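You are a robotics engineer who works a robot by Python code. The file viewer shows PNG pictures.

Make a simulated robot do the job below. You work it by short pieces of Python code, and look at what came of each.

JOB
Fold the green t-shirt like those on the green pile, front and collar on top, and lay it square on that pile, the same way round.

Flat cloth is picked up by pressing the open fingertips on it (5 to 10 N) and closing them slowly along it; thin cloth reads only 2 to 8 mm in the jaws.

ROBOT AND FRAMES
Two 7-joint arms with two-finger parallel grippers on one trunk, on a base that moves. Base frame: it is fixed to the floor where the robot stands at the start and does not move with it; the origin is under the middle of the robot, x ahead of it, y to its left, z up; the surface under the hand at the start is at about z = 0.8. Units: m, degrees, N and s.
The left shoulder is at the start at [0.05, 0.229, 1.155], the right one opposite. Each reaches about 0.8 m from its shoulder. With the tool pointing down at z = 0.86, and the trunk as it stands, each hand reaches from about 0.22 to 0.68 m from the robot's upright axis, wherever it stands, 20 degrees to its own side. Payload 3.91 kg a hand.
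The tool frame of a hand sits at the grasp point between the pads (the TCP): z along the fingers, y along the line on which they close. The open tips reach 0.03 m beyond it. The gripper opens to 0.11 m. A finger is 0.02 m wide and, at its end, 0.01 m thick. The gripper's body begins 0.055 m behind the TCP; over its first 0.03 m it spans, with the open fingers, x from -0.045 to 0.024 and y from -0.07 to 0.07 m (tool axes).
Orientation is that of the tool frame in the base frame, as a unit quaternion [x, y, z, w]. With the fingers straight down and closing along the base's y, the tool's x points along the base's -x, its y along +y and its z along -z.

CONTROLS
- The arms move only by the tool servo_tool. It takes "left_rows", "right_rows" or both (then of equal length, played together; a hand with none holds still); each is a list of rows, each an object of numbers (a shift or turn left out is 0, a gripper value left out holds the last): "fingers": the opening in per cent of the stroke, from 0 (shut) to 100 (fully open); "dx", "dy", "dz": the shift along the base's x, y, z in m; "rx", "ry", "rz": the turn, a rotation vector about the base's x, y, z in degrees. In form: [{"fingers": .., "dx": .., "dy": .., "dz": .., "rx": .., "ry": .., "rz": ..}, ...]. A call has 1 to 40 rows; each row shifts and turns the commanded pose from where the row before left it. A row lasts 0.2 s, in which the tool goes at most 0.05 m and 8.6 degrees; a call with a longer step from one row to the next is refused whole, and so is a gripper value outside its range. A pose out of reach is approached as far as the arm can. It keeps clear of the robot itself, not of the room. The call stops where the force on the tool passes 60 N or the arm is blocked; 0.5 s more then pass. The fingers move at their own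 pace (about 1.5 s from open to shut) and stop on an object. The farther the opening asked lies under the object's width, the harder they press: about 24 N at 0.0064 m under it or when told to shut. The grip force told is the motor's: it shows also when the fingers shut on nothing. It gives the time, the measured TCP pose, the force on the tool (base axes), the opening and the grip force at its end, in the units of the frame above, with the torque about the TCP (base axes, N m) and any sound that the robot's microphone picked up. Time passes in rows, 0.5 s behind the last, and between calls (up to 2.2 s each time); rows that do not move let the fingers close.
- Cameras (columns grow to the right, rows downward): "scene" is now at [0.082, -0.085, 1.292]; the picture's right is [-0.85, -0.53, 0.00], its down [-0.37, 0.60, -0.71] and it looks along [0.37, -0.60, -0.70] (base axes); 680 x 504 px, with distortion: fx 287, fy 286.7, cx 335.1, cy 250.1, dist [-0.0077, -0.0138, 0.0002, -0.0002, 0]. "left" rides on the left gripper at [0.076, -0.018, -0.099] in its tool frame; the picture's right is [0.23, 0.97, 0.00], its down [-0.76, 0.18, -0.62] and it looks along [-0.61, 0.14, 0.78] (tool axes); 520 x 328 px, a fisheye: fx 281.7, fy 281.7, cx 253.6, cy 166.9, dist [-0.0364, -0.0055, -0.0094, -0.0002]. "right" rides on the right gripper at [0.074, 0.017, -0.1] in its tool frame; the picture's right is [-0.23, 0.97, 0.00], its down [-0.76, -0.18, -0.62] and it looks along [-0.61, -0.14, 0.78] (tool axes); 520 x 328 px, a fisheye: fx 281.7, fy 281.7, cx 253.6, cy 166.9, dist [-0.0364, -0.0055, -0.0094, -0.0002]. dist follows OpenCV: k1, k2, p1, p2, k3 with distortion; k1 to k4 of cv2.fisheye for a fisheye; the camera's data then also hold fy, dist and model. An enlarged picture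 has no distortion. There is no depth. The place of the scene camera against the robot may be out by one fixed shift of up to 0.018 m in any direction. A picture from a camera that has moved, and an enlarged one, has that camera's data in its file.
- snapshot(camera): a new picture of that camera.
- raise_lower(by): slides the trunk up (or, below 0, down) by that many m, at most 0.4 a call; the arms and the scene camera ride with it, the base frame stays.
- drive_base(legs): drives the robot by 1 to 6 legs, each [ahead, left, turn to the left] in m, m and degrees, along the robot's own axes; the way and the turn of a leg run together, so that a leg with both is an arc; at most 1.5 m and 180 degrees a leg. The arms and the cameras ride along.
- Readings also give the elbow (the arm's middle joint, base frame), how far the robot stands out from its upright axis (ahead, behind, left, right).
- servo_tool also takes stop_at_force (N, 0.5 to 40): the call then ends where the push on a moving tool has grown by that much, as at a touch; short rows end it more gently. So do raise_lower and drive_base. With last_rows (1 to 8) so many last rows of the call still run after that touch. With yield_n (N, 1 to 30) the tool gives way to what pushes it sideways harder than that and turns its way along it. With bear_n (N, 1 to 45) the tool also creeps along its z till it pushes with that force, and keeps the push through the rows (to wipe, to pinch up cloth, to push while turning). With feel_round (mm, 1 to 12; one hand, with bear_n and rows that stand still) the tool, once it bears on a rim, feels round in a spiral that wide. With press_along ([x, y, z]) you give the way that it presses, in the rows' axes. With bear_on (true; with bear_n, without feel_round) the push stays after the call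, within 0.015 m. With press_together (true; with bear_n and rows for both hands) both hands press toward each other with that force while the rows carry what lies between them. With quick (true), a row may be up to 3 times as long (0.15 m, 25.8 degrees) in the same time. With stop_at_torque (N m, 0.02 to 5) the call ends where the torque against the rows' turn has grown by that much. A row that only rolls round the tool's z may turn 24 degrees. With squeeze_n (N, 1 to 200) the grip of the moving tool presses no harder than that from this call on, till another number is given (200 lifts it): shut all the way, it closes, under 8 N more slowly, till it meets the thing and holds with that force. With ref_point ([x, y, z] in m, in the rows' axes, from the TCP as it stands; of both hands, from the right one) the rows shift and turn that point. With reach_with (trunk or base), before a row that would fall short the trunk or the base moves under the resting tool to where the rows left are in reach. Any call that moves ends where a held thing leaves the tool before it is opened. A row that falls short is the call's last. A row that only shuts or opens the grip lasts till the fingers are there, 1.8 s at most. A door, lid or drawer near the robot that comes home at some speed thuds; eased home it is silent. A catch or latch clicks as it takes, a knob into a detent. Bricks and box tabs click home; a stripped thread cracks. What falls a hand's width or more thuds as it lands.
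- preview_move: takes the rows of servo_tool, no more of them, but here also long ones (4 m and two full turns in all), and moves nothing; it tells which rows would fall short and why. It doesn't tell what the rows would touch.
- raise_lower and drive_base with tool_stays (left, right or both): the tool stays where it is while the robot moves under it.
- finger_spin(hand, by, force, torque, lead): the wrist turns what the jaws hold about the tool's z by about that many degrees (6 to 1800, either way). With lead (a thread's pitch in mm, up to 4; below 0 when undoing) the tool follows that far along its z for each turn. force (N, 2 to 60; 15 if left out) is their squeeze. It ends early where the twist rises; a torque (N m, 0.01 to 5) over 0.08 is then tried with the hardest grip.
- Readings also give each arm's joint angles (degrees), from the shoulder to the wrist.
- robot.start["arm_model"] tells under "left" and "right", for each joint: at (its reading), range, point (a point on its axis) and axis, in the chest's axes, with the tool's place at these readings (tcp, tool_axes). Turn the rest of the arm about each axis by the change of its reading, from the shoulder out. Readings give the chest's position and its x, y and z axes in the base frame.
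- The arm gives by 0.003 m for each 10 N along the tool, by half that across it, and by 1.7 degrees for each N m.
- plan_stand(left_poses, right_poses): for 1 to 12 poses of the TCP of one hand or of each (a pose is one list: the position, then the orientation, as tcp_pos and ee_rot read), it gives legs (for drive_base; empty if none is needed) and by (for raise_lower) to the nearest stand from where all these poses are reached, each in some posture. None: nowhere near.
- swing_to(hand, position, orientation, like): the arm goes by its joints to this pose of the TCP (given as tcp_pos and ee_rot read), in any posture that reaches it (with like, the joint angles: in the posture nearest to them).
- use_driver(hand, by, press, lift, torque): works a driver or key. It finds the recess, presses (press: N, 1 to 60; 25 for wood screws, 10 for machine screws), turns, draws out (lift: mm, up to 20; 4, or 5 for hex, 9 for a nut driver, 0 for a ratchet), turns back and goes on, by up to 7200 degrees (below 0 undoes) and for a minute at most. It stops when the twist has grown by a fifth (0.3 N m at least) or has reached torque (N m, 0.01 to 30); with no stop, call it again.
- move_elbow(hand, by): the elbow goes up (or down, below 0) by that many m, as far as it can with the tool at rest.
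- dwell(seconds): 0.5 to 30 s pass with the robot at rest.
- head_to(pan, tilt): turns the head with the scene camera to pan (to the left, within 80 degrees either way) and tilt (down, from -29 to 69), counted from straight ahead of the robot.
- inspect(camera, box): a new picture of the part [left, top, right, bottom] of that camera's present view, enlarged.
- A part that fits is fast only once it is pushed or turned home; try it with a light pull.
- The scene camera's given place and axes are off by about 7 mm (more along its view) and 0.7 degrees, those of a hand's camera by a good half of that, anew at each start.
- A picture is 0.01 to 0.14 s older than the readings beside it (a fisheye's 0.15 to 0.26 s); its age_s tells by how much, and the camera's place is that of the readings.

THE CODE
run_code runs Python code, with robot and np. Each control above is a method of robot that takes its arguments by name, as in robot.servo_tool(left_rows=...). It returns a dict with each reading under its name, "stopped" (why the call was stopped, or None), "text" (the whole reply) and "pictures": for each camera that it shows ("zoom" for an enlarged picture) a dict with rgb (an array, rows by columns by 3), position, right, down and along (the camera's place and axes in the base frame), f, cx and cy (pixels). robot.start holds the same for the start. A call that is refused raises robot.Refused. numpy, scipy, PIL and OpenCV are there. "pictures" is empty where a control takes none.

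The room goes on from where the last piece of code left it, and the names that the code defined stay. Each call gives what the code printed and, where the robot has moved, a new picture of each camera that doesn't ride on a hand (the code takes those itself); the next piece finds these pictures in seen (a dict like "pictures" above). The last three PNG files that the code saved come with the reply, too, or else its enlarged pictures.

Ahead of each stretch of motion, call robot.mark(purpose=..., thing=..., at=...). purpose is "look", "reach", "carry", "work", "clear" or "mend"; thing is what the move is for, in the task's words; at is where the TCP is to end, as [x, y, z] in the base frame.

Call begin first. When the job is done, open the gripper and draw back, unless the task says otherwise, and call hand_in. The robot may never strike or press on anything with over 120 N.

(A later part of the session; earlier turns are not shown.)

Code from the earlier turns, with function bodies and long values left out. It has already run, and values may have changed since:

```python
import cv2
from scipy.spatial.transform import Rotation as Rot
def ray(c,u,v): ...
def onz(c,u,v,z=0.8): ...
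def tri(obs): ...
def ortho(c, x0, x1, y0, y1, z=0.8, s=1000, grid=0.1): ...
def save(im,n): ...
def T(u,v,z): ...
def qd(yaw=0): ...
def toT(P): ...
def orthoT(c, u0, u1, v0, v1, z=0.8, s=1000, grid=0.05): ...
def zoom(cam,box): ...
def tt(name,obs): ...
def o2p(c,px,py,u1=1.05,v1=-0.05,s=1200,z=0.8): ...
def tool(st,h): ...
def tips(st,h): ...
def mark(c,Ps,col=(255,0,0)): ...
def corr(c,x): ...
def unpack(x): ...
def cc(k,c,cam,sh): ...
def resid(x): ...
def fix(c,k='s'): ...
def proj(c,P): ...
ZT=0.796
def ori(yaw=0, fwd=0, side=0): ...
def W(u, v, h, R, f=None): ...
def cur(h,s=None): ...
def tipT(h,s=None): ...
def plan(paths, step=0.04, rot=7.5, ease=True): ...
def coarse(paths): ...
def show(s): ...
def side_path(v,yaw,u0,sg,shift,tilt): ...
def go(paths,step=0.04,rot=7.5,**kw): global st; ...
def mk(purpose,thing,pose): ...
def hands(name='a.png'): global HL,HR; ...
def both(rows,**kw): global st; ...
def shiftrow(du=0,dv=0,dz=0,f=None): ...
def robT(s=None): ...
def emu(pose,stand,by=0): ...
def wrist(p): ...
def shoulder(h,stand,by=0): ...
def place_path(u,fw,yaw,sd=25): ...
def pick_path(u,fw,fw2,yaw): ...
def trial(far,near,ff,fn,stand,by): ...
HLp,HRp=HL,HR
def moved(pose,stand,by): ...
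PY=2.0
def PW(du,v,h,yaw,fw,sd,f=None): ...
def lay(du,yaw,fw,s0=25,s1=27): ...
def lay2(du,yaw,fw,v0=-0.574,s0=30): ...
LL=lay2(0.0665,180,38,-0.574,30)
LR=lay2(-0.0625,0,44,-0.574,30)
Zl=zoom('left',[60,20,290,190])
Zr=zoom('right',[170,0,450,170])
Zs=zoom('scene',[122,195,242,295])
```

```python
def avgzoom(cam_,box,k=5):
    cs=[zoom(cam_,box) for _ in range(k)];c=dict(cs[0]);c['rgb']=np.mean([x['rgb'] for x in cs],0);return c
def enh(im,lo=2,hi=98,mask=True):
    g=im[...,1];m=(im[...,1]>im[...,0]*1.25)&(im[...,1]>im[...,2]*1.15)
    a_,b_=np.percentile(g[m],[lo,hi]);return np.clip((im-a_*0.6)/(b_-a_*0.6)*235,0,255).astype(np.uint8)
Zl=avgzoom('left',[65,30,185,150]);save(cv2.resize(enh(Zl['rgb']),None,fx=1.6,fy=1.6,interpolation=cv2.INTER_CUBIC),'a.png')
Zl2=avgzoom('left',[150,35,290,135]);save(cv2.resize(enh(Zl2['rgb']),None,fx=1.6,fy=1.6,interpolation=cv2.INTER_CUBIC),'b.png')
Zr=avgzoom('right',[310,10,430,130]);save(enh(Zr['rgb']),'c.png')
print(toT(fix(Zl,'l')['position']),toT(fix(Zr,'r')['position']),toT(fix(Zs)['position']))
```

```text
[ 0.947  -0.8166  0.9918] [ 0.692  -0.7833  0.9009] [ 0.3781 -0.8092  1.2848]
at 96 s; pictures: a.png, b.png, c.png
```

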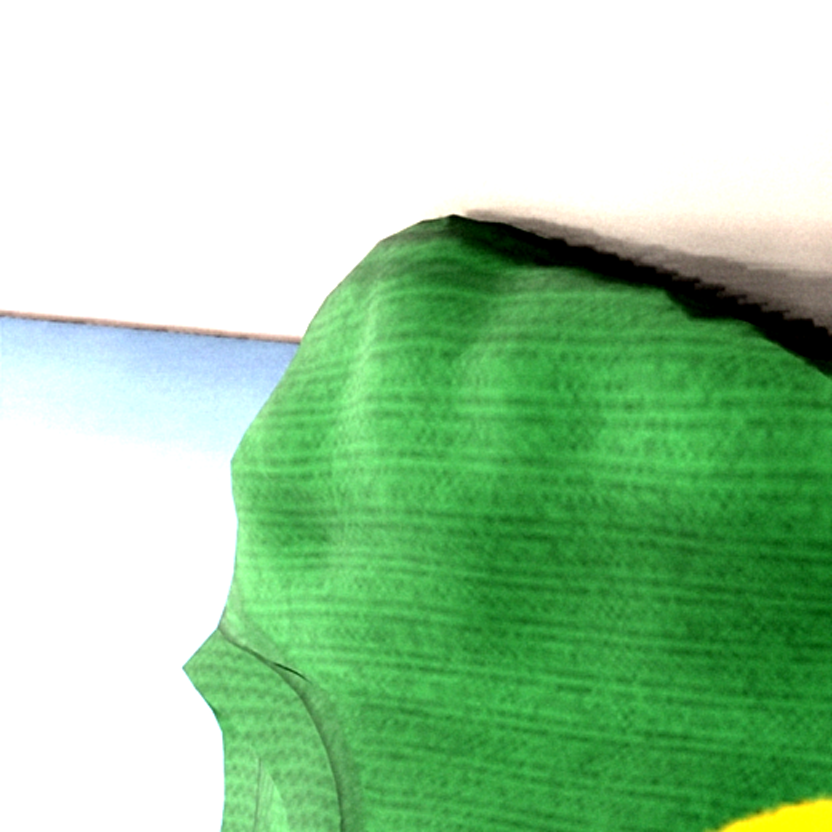

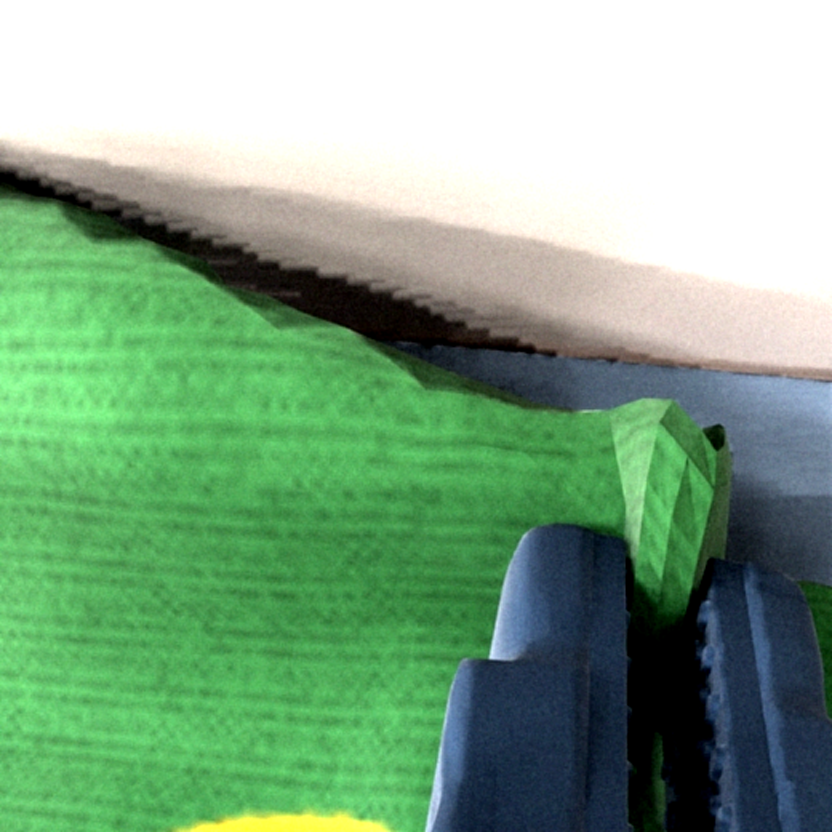

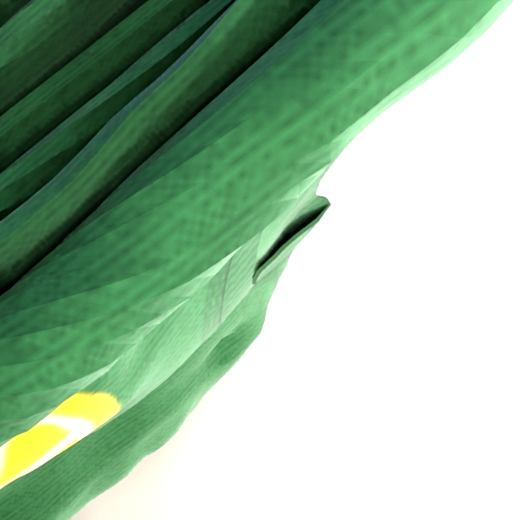

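```python
f=fix(HLp,'l');print('cam',toT(f['position']))
for nm,px in [('lobe tip',(303/1.4,83/1.4)),('lobe left',(278/1.4,128/1.4)),('ridge end',(362/1.4,104/1.4)),('hem side',(385/1.4,107/1.4))]:
    print(nm,[toT(onz(f,*px,ZT+h_)).round(3) for h_ in (0.06,0.08,0.12,0.16,0.2,0.24)])
fl_=fix(Zl,'l')
for nm,px in [('collar tip',(184,667)),('collar base',(219,628)),('kink',(232,462)),('corner',(452,215)),('edge',(830,378))]:
    print(nm,[toT(onz(fl_,px[0]/1.6,px[1]/1.6,z_)).round(3) for z_ in (0.835,0.845,0.855,0.865)])
tt('colF',[(fl_,184/1.6,667/1.6),(fix(Zs),66,234),(fix(Zr,'r'),329,205)])
tt('kink',[(fl_,232/1.6,462/1.6),(fix(Zr,'r'),262,333)])
save(cv2.resize(HLp['rgb'][30:200,150:330],None,fx=4,fy=4,interpolation=cv2.INTER_CUBIC),'a.png')
```

```text
cam [ 0.8    -0.3139  1.1805]
lobe tip [array([ 0.852, -0.295,  0.856]), array([ 0.849, -0.296,  0.876]), array([ 0.842, -0.299,  0.916]), array([ 0.836, -0.301,  0.956]), array([ 0.83 , -0.303,  0.996]), array([ 0.823, -0.306,  1.036])]
lobe left [array([ 0.811, -0.283,  0.856]), array([ 0.811, -0.285,  0.876]), array([ 0.809, -0.289,  0.916]), array([ 0.808, -0.293,  0.956]), array([ 0.806, -0.296,  0.996]), array([ 0.805, -0.3  ,  1.036])]
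ridge end [array([ 0.844, -0.346,  0.856]), array([ 0.842, -0.344,  0.876]), array([ 0.836, -0.34 ,  0.916]), array([ 0.831, -0.336,  0.956]), array([ 0.825, -0.332,  0.996]), array([ 0.82 , -0.328,  1.036])]
hem side [array([ 0.846, -0.366,  0.856]), array([ 0.843, -0.363,  0.876]), array([ 0.838, -0.356,  0.916]), array([ 0.832, -0.35 ,  0.956]), array([ 0.826, -0.343,  0.996]), array([ 0.821, -0.337,  1.036])]
collar tip [array([ 0.943, -0.575,  0.835]), array([ 0.943, -0.591,  0.845]), array([ 0.944, -0.606,  0.855]), array([ 0.944, -0.622,  0.865])]
collar base [array([ 0.951, -0.582,  0.835]), array([ 0.951, -0.597,  0.845]), array([ 0.951, -0.612,  0.855]), array([ 0.951, -0.627,  0.865])]
kink [array([ 0.982, -0.577,  0.835]), array([ 0.98 , -0.592,  0.845]), array([ 0.977, -0.607,  0.855]), array([ 0.975, -0.623,  0.865])]
corner [array([ 1.03 , -0.617,  0.835]), array([ 1.024, -0.63 ,  0.845]), array([ 1.019, -0.643,  0.855]), array([ 1.014, -0.656,  0.865])]
edge [array([ 1.008, -0.7  ,  0.835]), array([ 1.004, -0.708,  0.845]), array([ 1.   , -0.715,  0.855]), array([ 0.996, -0.722,  0.865])]
colF [ 0.9422 -0.5834  0.8385] [array([5.3, 4.8]), array([-5.8, -1.8]), array([-3.4,  2.4])]
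kink [ 0.9777 -0.6045  0.8536] [array([-1.6, -0.2]), array([-1. , -0.1])]
at 96 s; pictures: a.png
```

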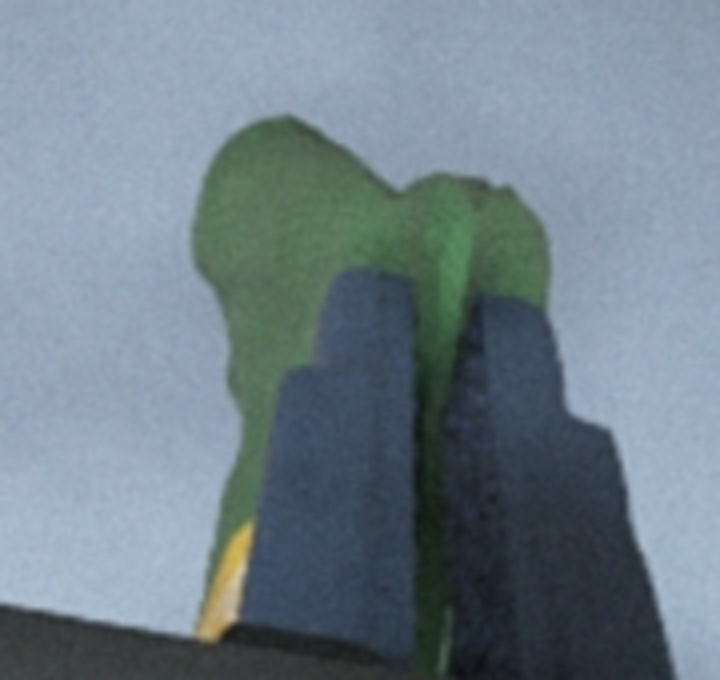

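```python
def pair(uc,v,h,ff,fn,sd,dh=0,f=(None,None),yaw=PY):
    Rz=Rot.from_euler('z',yaw,degrees=True);t_=np.tan(np.radians(yaw))
    return W(uc+0.0645,v+0.0645*t_,h+dh/2,Rz*ori(180,ff,sd),f[0]),W(uc-0.0645,v-0.0645*t_,h-dh/2,Rz*ori(0,fn,sd),f[1])
def paths(lst): return {'left':[p[0] for p in lst],'right':[p[1] for p in lst]}
def withcur(P): return {h:[cur(h)]+p for h,p in P.items()}
up=[pair(0.90,-0.735,0.10,36,44,26),pair(0.89,-0.68,0.17,32,44,24),pair(0.87,-0.645,0.225,25,44,20),pair(0.80,-0.635,0.24,10,42,15)]
for uc,v,fn,ff in [(0.71,-0.635,40,-5),(0.71,-0.635,35,-8),(0.72,-0.62,35,-8)]:
    lst=up+[pair(uc,v,0.225,ff,fn,12),pair(uc,v-0.003,0.187,ff,fn,12),pair(uc,v-0.09,0.115,ff,fn,15),pair(uc,v-0.18,0.03,0,42,15),pair(uc,v-0.18,0.025,43,44,10)]
    print(uc,v,fn,ff,robot.preview_move(**plan(withcur(paths(lst)),0.03,7))['text'])
```

```text
0.71 -0.635 40 -5 every row is in reach
0.71 -0.635 35 -8 every row is in reach
0.72 -0.62 35 -8 every row is in reach
at 96 s; pictures: scene
```

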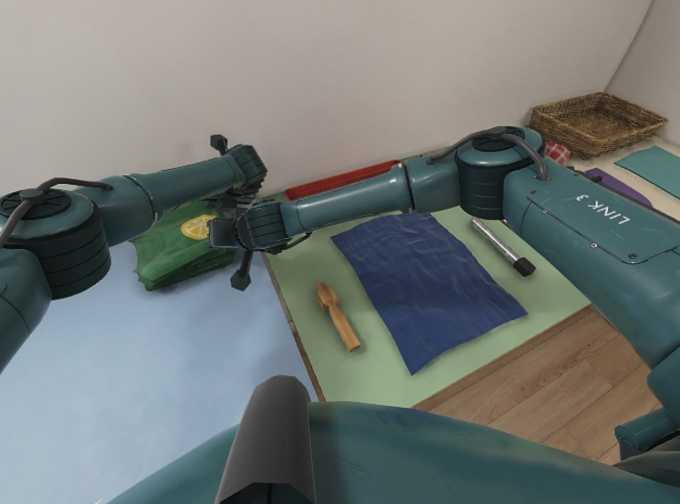

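```python
lst=up+[pair(0.71,-0.63,0.228,-6,38,12)]
rows=plan(withcur(paths(lst)),0.018,4)
pv=robot.preview_move(**rows)['text'];print(len(rows['left_rows']),pv)
if pv.startswith('every'):
    mk('mend','green t-shirt',lst[-1][1])
    st=robot.servo_tool(**rows);show(st)
    hands()
    Zl=zoom('left',[150,10,350,210]);save(np.clip((Zl['rgb'].astype(float)-10)*1.5,0,255).astype(np.uint8),'b.png')
    Zs=zoom('scene',[0,170,260,400]);save(np.clip((Zs['rgb'].astype(float)-10)*1.6,0,255).astype(np.uint8),'c.png')
```

```text
24 every row is in reach
t 101.0 stopped None
left tip [ 0.775  -0.6282  0.2282] axis [-0.11  0.21 -0.97] F [ 0.1 -0.1 -0.1] w 0.0065 13.2 [108.4, 39.4, -102.5, 86.6, -76.6, 103.9, 60.2] elb [ 0.62 -0.43  1.23]
right tip [ 0.6457 -0.6323  0.2278] axis [ 0.61  0.18 -0.77] F [-0.3  0.8 -0.1] w 0.0065 9.6 [107.4, -15.2, -93.5, 100.3, -115.3, 78.6, -68.4] elb [ 0.55 -0.97  1.24]
[-0.0151, -0.809, -31.6] [-0.018, -0.8114, 1.1564]
at 102 s; pictures: scene, a.png, b.png, c.png
```

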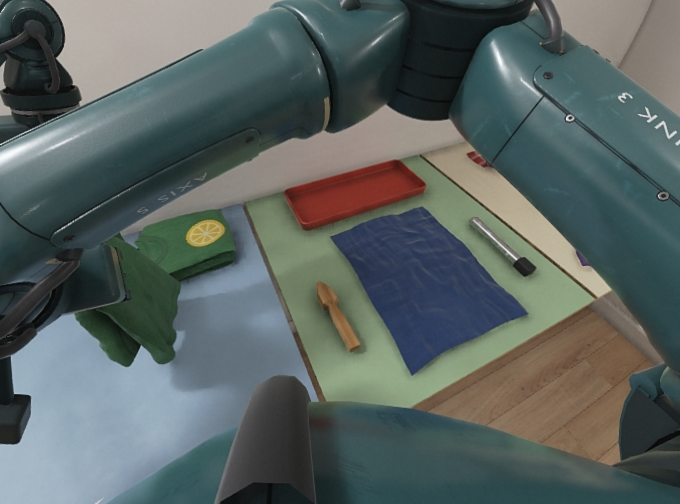

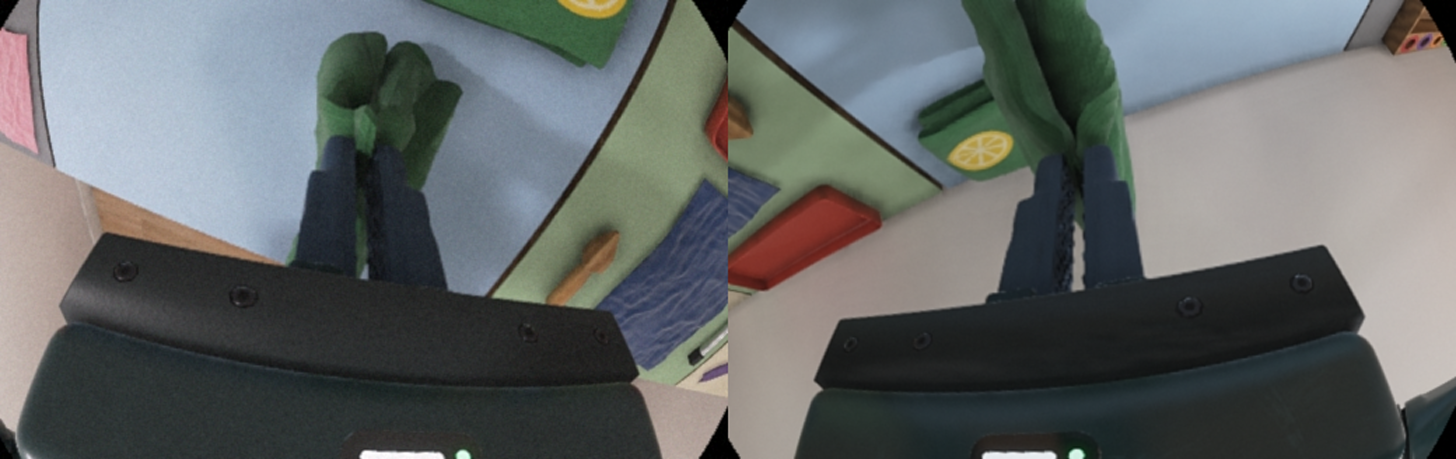

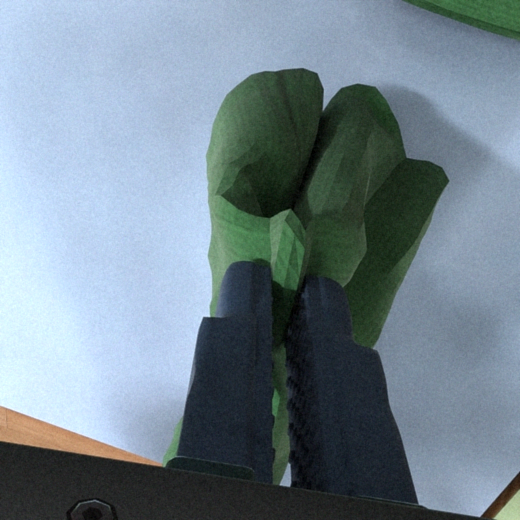

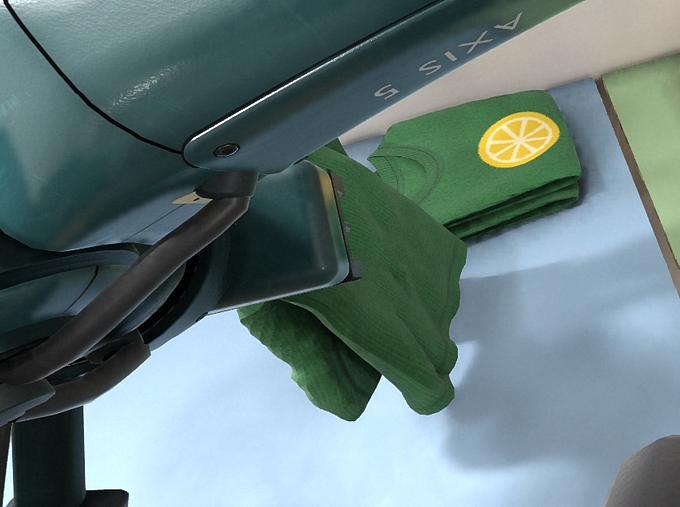

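```python
Zl=avgzoom('left',[220,15,340,135]);save(cv2.resize(enh(Zl['rgb']),None,fx=1.6,fy=1.6,interpolation=cv2.INTER_CUBIC),'a.png')
Zr=avgzoom('right',[130,0,320,150]);save(cv2.resize(enh(Zr['rgb']),None,fx=1.4,fy=1.4,interpolation=cv2.INTER_CUBIC),'b.png')
Zs=avgzoom('scene',[60,225,200,375]);save(enh(Zs['rgb']),'c.png')
f=fix(HL,'l');print('cam',toT(f['position']))
for nm,px in [('lobe1',(360/1.4,32/1.4)),('lobe2',(405/1.4,42/1.4)),('lobe3',(460/1.4,86/1.4))]:
    print(nm,[toT(onz(f,*px,ZT+h_)).round(3) for h_ in (0.04,0.06,0.08,0.12)])
```

```text
cam [ 0.8587 -0.6292  1.1478]
lobe1 [array([ 0.773, -0.583,  0.836]), array([ 0.778, -0.586,  0.856]), array([ 0.784, -0.589,  0.876]), array([ 0.795, -0.595,  0.916])]
lobe2 [array([ 0.777, -0.62 ,  0.836]), array([ 0.782, -0.62 ,  0.856]), array([ 0.787, -0.621,  0.876]), array([ 0.798, -0.622,  0.916])]
lobe3 [array([ 0.758, -0.674,  0.836]), array([ 0.765, -0.671,  0.856]), array([ 0.771, -0.668,  0.876]), array([ 0.784, -0.663,  0.916])]
at 103 s; pictures: a.png, b.png, c.png
```

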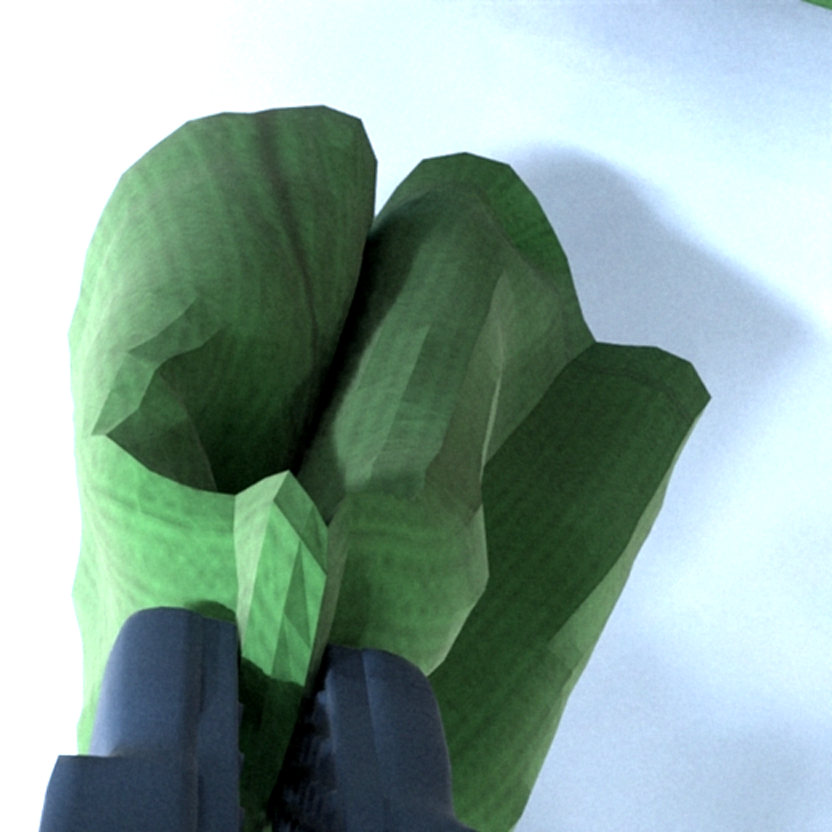

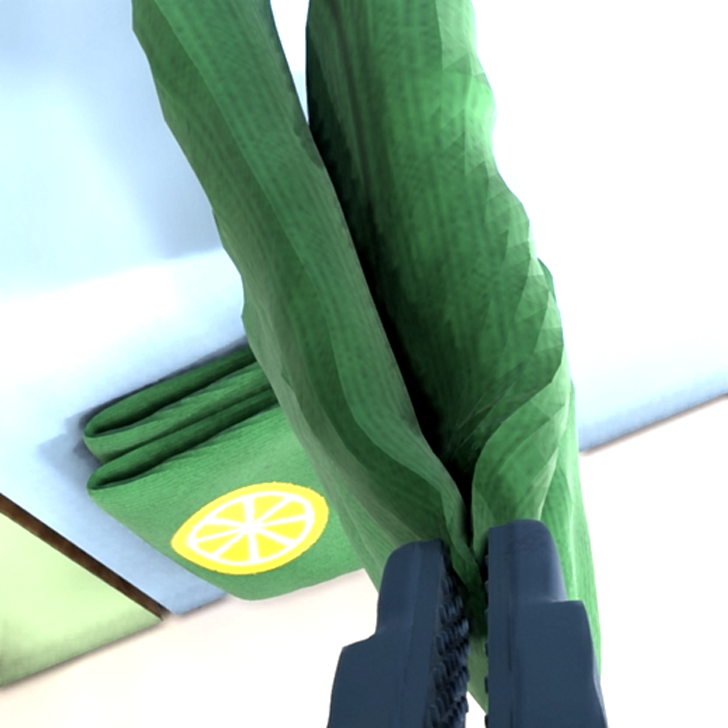

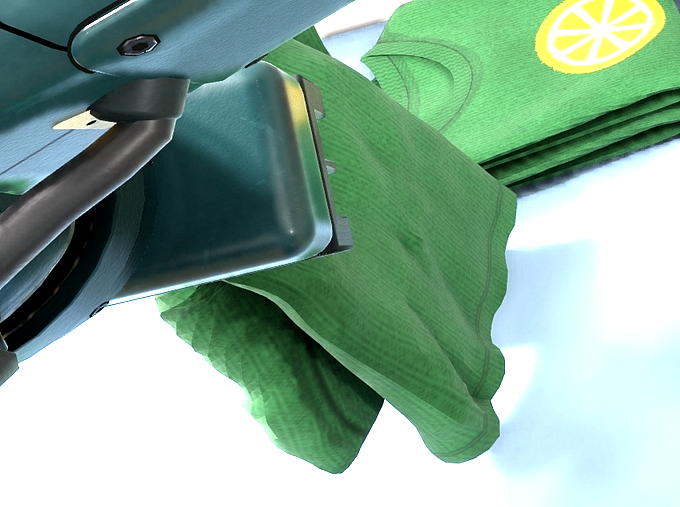

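```python
Sx=fix(seen['scene'])
print('reamer',toT(onz(Sx,320,283,0.81)),toT(onz(Sx,355,350,0.81)),'cloth',toT(onz(Sx,332,236,0.80)),toT(onz(Sx,413,375,0.80)))
def tablelay(uc,v0):
    return [pair(uc,v0,0.20,-8,38,14),pair(uc,v0-0.003,0.187,-8,38,14),pair(uc,v0-0.031,0.173,-8,38,14),pair(uc,v0-0.074,0.142,-8,38,14),pair(uc,v0-0.126,0.095,-7,39,14),pair(uc,v0-0.171,0.05,-5,40,14),pair(uc,v0-0.198,0.027,-2,42,14)]
for uc,v0 in [(0.69,-0.595),(0.69,-0.605),(0.70,-0.61)]:
    lst=tablelay(uc,v0);rows=plan(withcur(paths(lst)),0.012,3)
    pv=robot.preview_move(**rows)['text'];print(uc,v0,len(rows['left_rows']),pv)
    if pv.startswith('every'):
        mk('mend','green t-shirt',lst[-1][1])
        st=robot.servo_tool(**rows);show(st)
        hands()
        Zs=zoom('scene',[60,230,320,425]);save(np.clip((Zs['rgb'].astype(float)-10)*1.5,0,255).astype(np.uint8),'b.png')
        save(np.hstack([orthoT(fix(c,k),0.56,0.83,-0.85,-0.56,z=0.815,s=1700,grid=0.02) for c,k in [(Zs,'s'),(HL,'l'),(HR,'r')]]),'c.png')
        break
```

```text
reamer [ 0.6866 -0.9219  0.81  ] [ 0.5362 -0.9218  0.81  ] cloth [ 0.8036 -1.0019  0.8   ] [ 0.4626 -0.9904  0.8   ]
0.69 -0.595 29 every row is in reach
t 109.3 stopped None
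left tip [ 0.7549 -0.7911  0.0266] axis [-0.05  0.23 -0.97] F [-0.2  0.2  0.3] w 0.0067 12.9 [86.7, 11.8, -108.6, 72.0, -88.6, 84.4, 74.8] elb [ 0.66 -0.58  1.13]
right tip [ 0.626  -0.7952  0.0267] axis [ 0.66  0.21 -0.72] F [-0.7  0.7  0.7] w 0.0065 10.1 [90.1, 4.7, -128.4, 122.0, -159.7, 70.5, -43.2] elb [ 0.56 -1.08  1.15]
[-0.0151, -0.809, -31.6] [-0.0181, -0.8115, 1.1584]
at 110 s; pictures: scene, a.png, b.png, c.png
```

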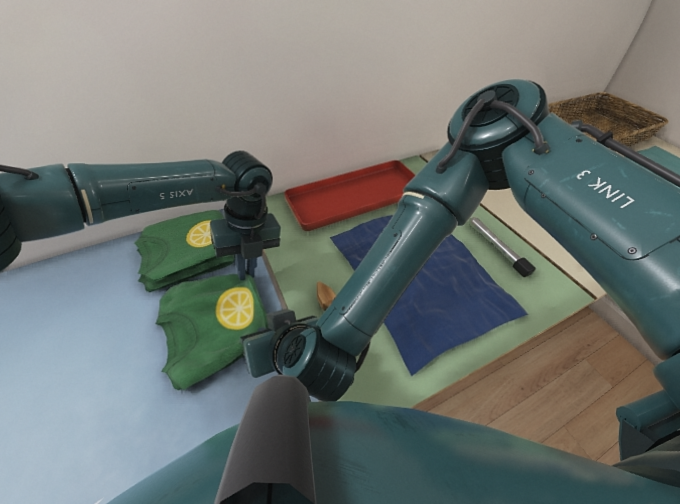

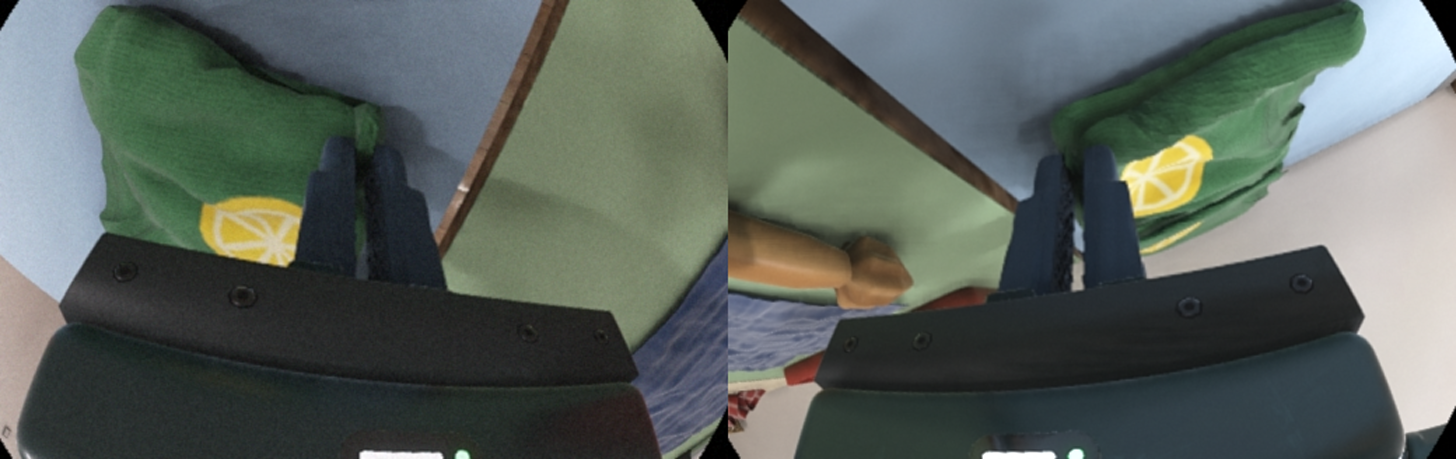

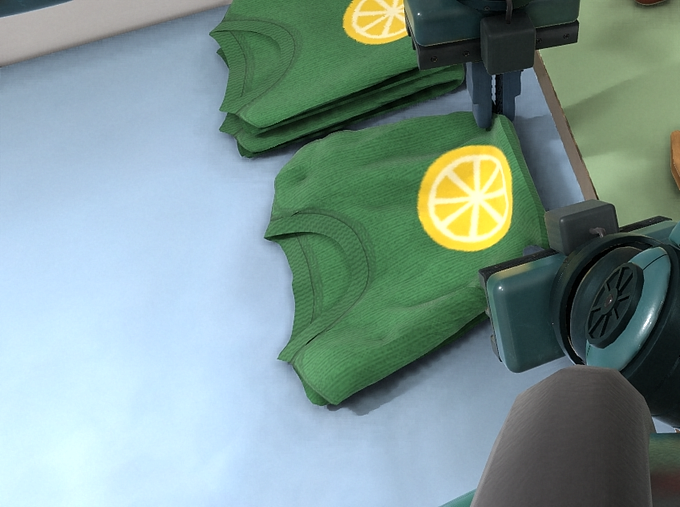

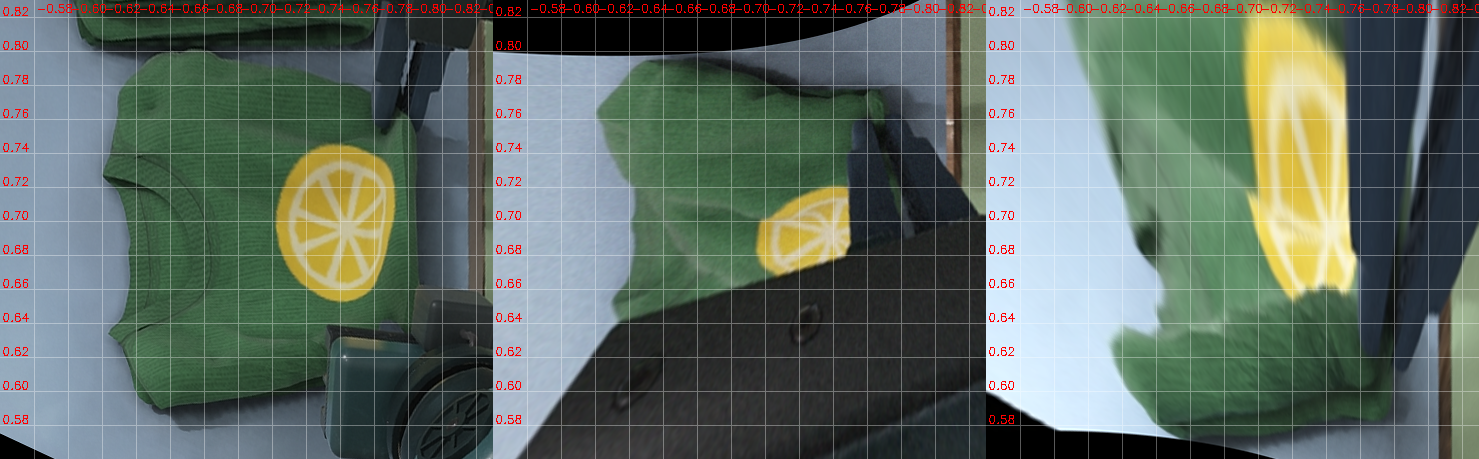

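```python
Zs=avgzoom('scene',[140,265,280,400],3);save(cv2.resize(enh(Zs['rgb']),None,fx=1.4,fy=1.4,interpolation=cv2.INTER_CUBIC),'a.png')
Zl=avgzoom('left',[40,0,280,170],3);save(cv2.resize(enh(Zl['rgb']),None,fx=1.6,fy=1.6,interpolation=cv2.INTER_CUBIC),'b.png')
Zr=avgzoom('right',[225,0,465,160],3);save(cv2.resize(enh(Zr['rgb']),None,fx=1.6,fy=1.6,interpolation=cv2.INTER_CUBIC),'c.png')
print(toT(fix(Zl,'l')['position']),toT(fix(Zr,'r')['position']))
```

```text
[ 0.8297 -0.7974  0.9513] [ 0.4775 -0.7942  0.8755]
at 110 s; pictures: a.png, b.png, c.png
```

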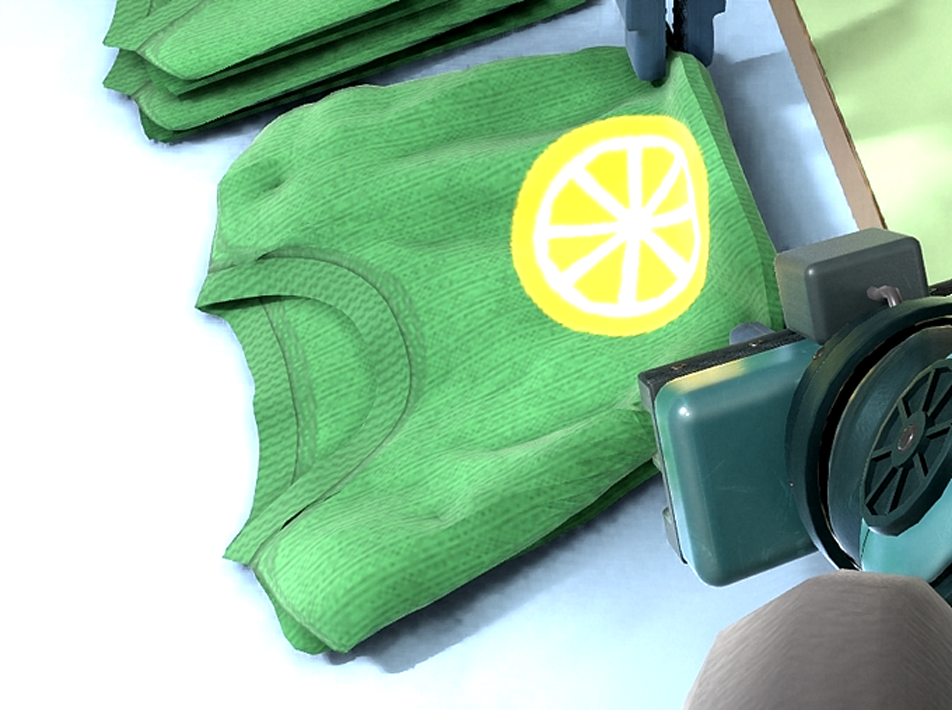

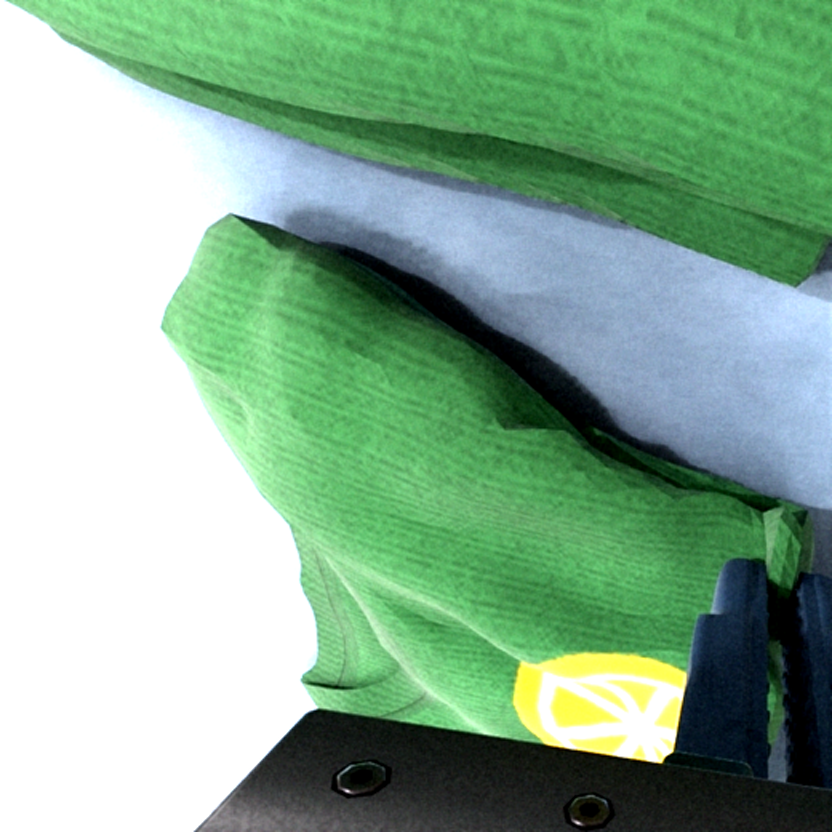

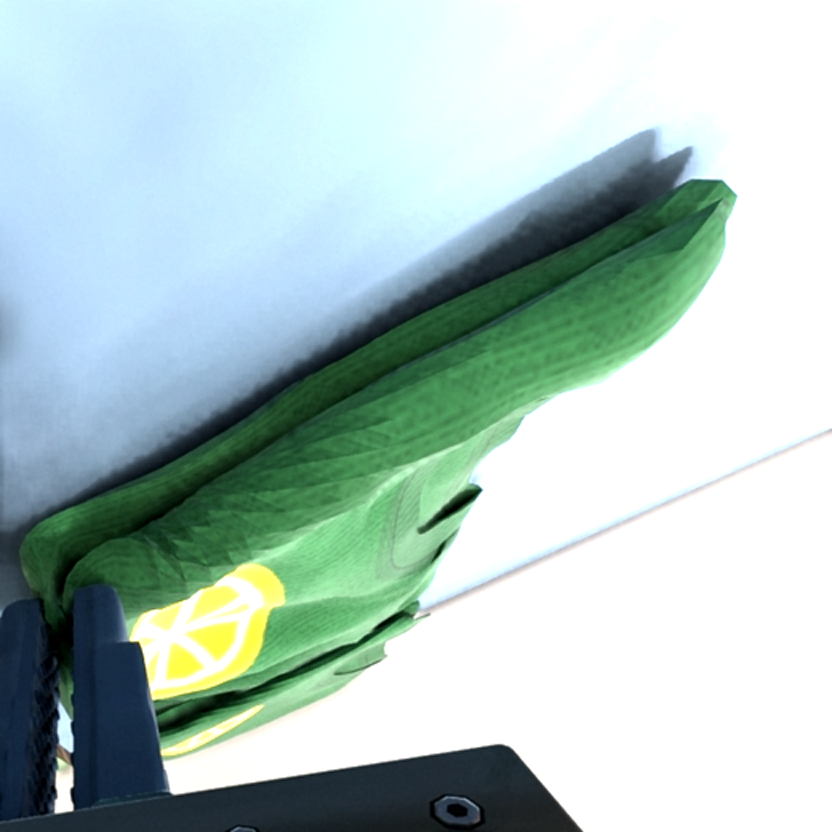

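```python
fs_,fl_,fr_=fix(Zs),fix(Zl,'l'),fix(Zr,'r')
def s_(x,y): return (fs_,x/1.4,y/1.4)
def l_(x,y): return (fl_,x/1.6,y/1.6)
def r_(x,y): return (fr_,x/1.6,y/1.6)
tt('far kink',[s_(219,182),l_(162,326)])
tt('far corner',[s_(272,120),l_(232,214)])
tt('colN',[s_(224,557),l_(302,681)])
tt('colF',[s_(196,308),r_(481,487)])
tt('near shoulder corner',[s_(345,651),r_(722,200)])
tt('hem near corner',[s_(310,654),r_(722,181)])
tt('lemon',[s_(634,221),l_(641,722),r_(178,639)])
for px in [(232,214),(330,245),(450,325),(590,430),(760,505)]:
    print(px,[toT(onz(fl_,px[0]/1.6,px[1]/1.6,z_)).round(3) for z_ in (0.805,0.815,0.83)])
for px in [(722,181),(600,232),(400,325),(200,440),(30,525)]:
    print(px,[toT(onz(fr_,px[0]/1.6,px[1]/1.6,z_)).round(3) for z_ in (0.802,0.808,0.815)])
```

```text
far kink [ 0.7686 -0.6338  0.8249] [array([-0.9, -0.4]), array([1.7, 0.8])]
far corner [ 0.7948 -0.6511  0.8172] [array([0.7, 0.3]), array([-1.4, -0.8])]
colN [ 0.6393 -0.6195  0.8055] [array([-1.9, -0.2]), array([1.5, 0.3])]
colF [ 0.7366 -0.6134  0.8   ] [array([-2. ,  2.3]), array([-2. ,  1.5])]
near shoulder corner [ 0.59   -0.6528  0.8116] [array([-1.5,  4.1]), array([-6. ,  6.1])]
hem near corner [ 0.5974 -0.6406  0.8034] [array([-1.3,  3.5]), array([-4.7,  5. ])]
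lemon [ 0.696  -0.7609  0.8171] [array([-6.6,  1.3]), array([3.8, 1.8]), array([-1.9,  0.3])]
(232, 214) [array([ 0.792, -0.638,  0.805]), array([ 0.794, -0.649,  0.815]), array([ 0.798, -0.665,  0.83 ])]
(330, 245) [array([ 0.793, -0.663,  0.805]), array([ 0.795, -0.672,  0.815]), array([ 0.799, -0.686,  0.83 ])]
(450, 325) [array([ 0.785, -0.692,  0.805]), array([ 0.788, -0.7  ,  0.815]), array([ 0.793, -0.71 ,  0.83 ])]
(590, 430) [array([ 0.773, -0.729,  0.805]), array([ 0.777, -0.734,  0.815]), array([ 0.783, -0.741,  0.83 ])]
(760, 505) [array([ 0.771, -0.775,  0.805]), array([ 0.775, -0.777,  0.815]), array([ 0.781, -0.779,  0.83 ])]
(722, 181) [array([ 0.598, -0.637,  0.802]), array([ 0.588, -0.65 ,  0.808]), array([ 0.577, -0.665,  0.815])]
(600, 232) [array([ 0.596, -0.664,  0.802]), array([ 0.587, -0.675,  0.808]), array([ 0.575, -0.687,  0.815])]
(400, 325) [array([ 0.596, -0.707,  0.802]), array([ 0.587, -0.714,  0.808]), array([ 0.575, -0.722,  0.815])]
(200, 440) [array([ 0.604, -0.751,  0.802]), array([ 0.594, -0.754,  0.808]), array([ 0.582, -0.759,  0.815])]
(30, 525) [array([ 0.606, -0.793,  0.802]), array([ 0.596, -0.793,  0.808]), array([ 0.584, -0.793,  0.815])]
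at 110 s; pictures: none, as the robot has not moved
```

```python
lst=[pair(0.69,-0.765,0.06,0,42,14),pair(0.692,-0.705,0.135,4,42,15),pair(0.70,-0.655,0.205,8,42,17),pair(0.74,-0.63,0.245,13,42,20),pair(0.82,-0.60,0.248,19,43,25),pair(0.88,-0.576,0.232,24,44,30)]
fin=[pair(0.88,-0.577,0.217,24,44,30),pair(0.881,-0.605,0.203,24,44,29),pair(0.885,-0.648,0.172,25,44,28),pair(0.891,-0.70,0.125,28,44,27),pair(0.897,-0.747,0.08,32,44,27),pair(0.901,-0.776,0.054,35,44,27)]
r1=plan(withcur(paths(lst)),0.024,4)
r2=plan(paths(lst[-1:]+fin),0.03,4)
pv=robot.preview_move(**{k:r1[k]+r2[k] for k in r1})['text'];print(len(r1['left_rows']),len(r2['left_rows']),pv)
if pv.startswith('every'):
    mk('carry','green t-shirt',lst[-1][1])
    st=robot.servo_tool(**r1);show(st)
    hands()
```

```text
21 12 every row is in reach
t 114.5 stopped None
left tip [ 0.9442 -0.5732  0.2319] axis [ 0.4   0.48 -0.79] F [-0.1 -0.  -0.1] w 0.0065 12.4 [107.7, 30.9, -113.2, 70.1, -108.8, 88.6, 45.2] elb [ 0.64 -0.47  1.23]
right tip [ 0.8159 -0.578   0.2326] axis [ 0.68  0.38 -0.62] F [-1.   0.2  0.1] w 0.0065 9.9 [97.3, -20.2, -96.7, 65.1, -123.1, 51.2, -79.7] elb [ 0.56 -0.94  1.19]
[-0.0151, -0.809, -31.6] [-0.0182, -0.8112, 1.1568]
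at 115 s; pictures: scene, a.png
```

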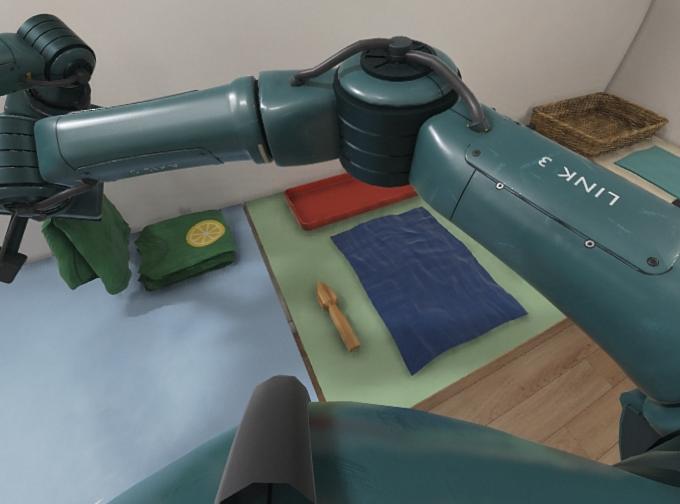

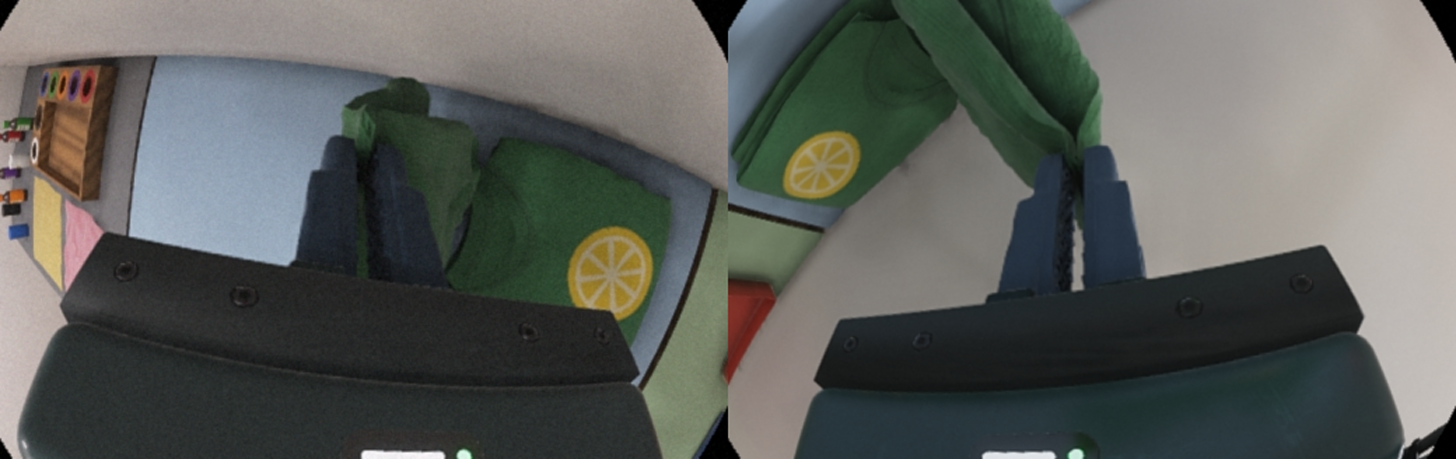

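```python
Zs=zoom('scene',[35,185,165,305]);save(np.clip((Zs['rgb'].astype(float)-10)*1.9,0,255).astype(np.uint8),'a.png')
Zr=zoom('right',[80,0,300,130]);save(np.clip((Zr['rgb'].astype(float)-10)*1.9,0,255).astype(np.uint8),'b.png')
Zl=zoom('left',[230,45,390,205]);save(np.clip((Zl['rgb'].astype(float)-10)*1.8,0,255).astype(np.uint8),'c.png')
```

```text
at 115 s; pictures: a.png, b.png, c.png
```

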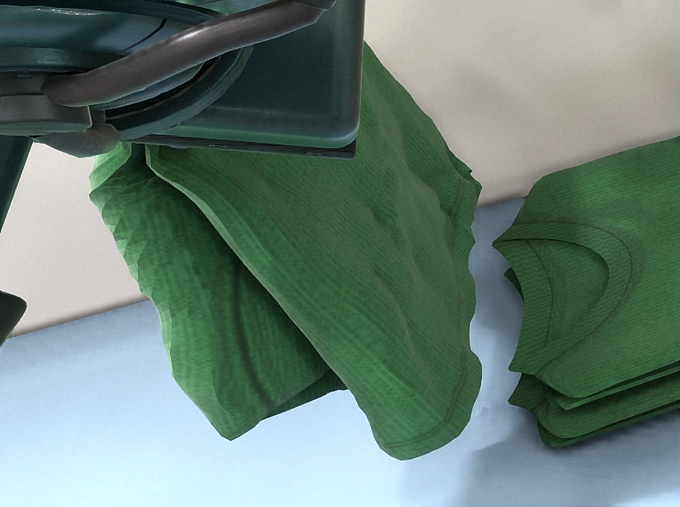

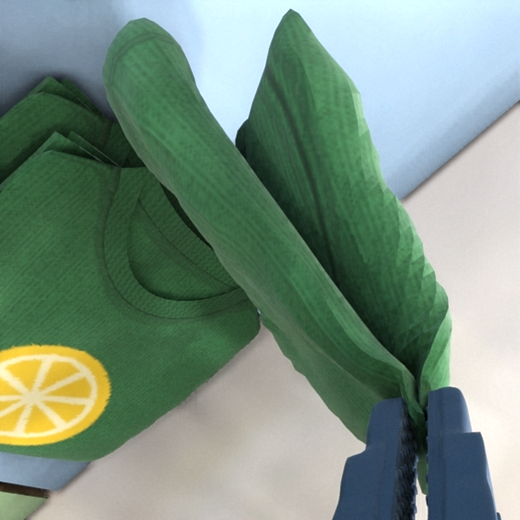

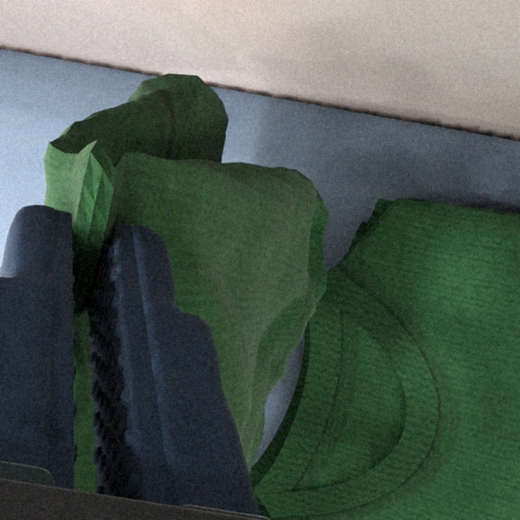

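```python
fs_,fr_,fl_=fix(Zs),fix(Zr,'r'),fix(Zl,'l')
tt('hem near bottom',[(fs_,404,460),(fr_,140,18)])
tt('hem near outer',[(fs_,462,433),(fr_,105,62)])
tt('shoulder near',[(fs_,231,440),(fr_,291,9)])
tt('hem far',[(fs_,481,186),(fl_,327,213)])
for px in [(481,186),(474,238),(476,305),(482,370),(462,433)]: print(px,toT(onz(fs_,*px,ZT+0.05)))
for px in [(290,168),(327,213),(326,285),(265,405)]: print(px,toT(onz(fl_,*px,ZT+0.05)))
for px in [(185,74),(228,120),(133,98)]: print('lobe',px,toT(onz(fl_,*px,ZT+0.075)))
print('pile colF',toT(onz(fs_,493,244,0.829)),'colN',toT(onz(fs_,509,369,0.829)))
```

```text
hem near bottom [ 0.8029 -0.5627  0.8402] [array([ 1.2, -2.3]), array([-0.6, -3.7])]
hem near outer [ 0.809  -0.5837  0.8373] [array([-0.3,  0.8]), array([0.4, 1.5])]
shoulder near [ 0.8059 -0.5198  0.8786] [array([ 0.8, -1. ]), array([ 0.1, -1.6])]
hem far [ 0.9759 -0.5901  0.8408] [array([-5.7,  1.9]), array([ 7.2, -0.2])]
(481, 186) [ 0.9691 -0.5954  0.846 ]
(474, 238) [ 0.9291 -0.5923  0.846 ]
(476, 305) [ 0.8798 -0.5934  0.846 ]
(482, 370) [ 0.8356 -0.5961  0.846 ]
(462, 433) [ 0.8011 -0.5882  0.846 ]
(290, 168) [ 0.9881 -0.5694  0.846 ]
(327, 213) [ 0.9748 -0.5881  0.846 ]
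(326, 285) [ 0.9486 -0.5962  0.846 ]
(265, 405) [ 0.8959 -0.588   0.846 ]
lobe (185, 74) [ 1.0103 -0.5264  0.871 ]
lobe (228, 120) [ 0.9974 -0.5471  0.871 ]
lobe (133, 98) [ 0.9985 -0.5084  0.871 ]
pile colF [ 0.9416 -0.593   0.829 ] colN [ 0.8485 -0.5996  0.829 ]
at 115 s; pictures: none, as the robot has not moved
```

```python
fin=[pair(0.882,-0.589,0.221,24,44,30),pair(0.882,-0.612,0.204,24,44,29),pair(0.885,-0.652,0.172,25,44,28),pair(0.891,-0.703,0.125,28,44,27),pair(0.897,-0.748,0.08,32,44,27),pair(0.901,-0.776,0.054,35,44,27)]
rows=plan(withcur(paths(fin)),0.011,3)
pv=robot.preview_move(**rows)['text'];print(len(rows['left_rows']),pv)
if pv.startswith('every'):
    mk('carry','green t-shirt',fin[-1][1])
    st=robot.servo_tool(**rows);show(st)
    hands()
    Zs=zoom('scene',[100,170,280,310]);save(np.clip((Zs['rgb'].astype(float)-10)*1.7,0,255).astype(np.uint8),'b.png')
    save(np.hstack([orthoT(fix(c,k),0.77,1.03,-0.83,-0.54,z=0.847,s=2000,grid=0.02) for c,k in [(Zs,'s'),(HL,'l')]]),'c.png')
```

```text
27 every row is in reach
t 120.9 stopped None
left tip [ 0.9657 -0.7734  0.0536] axis [ 0.56  0.39 -0.73] F [0.1 0.3 0.4] w 0.0065 12.6 [82.9, -3.9, -116.6, 34.0, -117.4, 70.7, 58.2] elb [ 0.64 -0.66  1.11]
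right tip [ 0.837  -0.7778  0.0533] axis [ 0.68  0.35 -0.64] F [-1.2  0.8  0.8] w 0.0065 10.0 [81.6, 8.6, -109.9, 82.0, -147.5, 35.6, -72.1] elb [ 0.55 -1.1   1.1 ]
[-0.0151, -0.809, -31.6] [-0.0182, -0.8113, 1.1564]
at 121 s; pictures: scene, a.png, b.png, c.png
```

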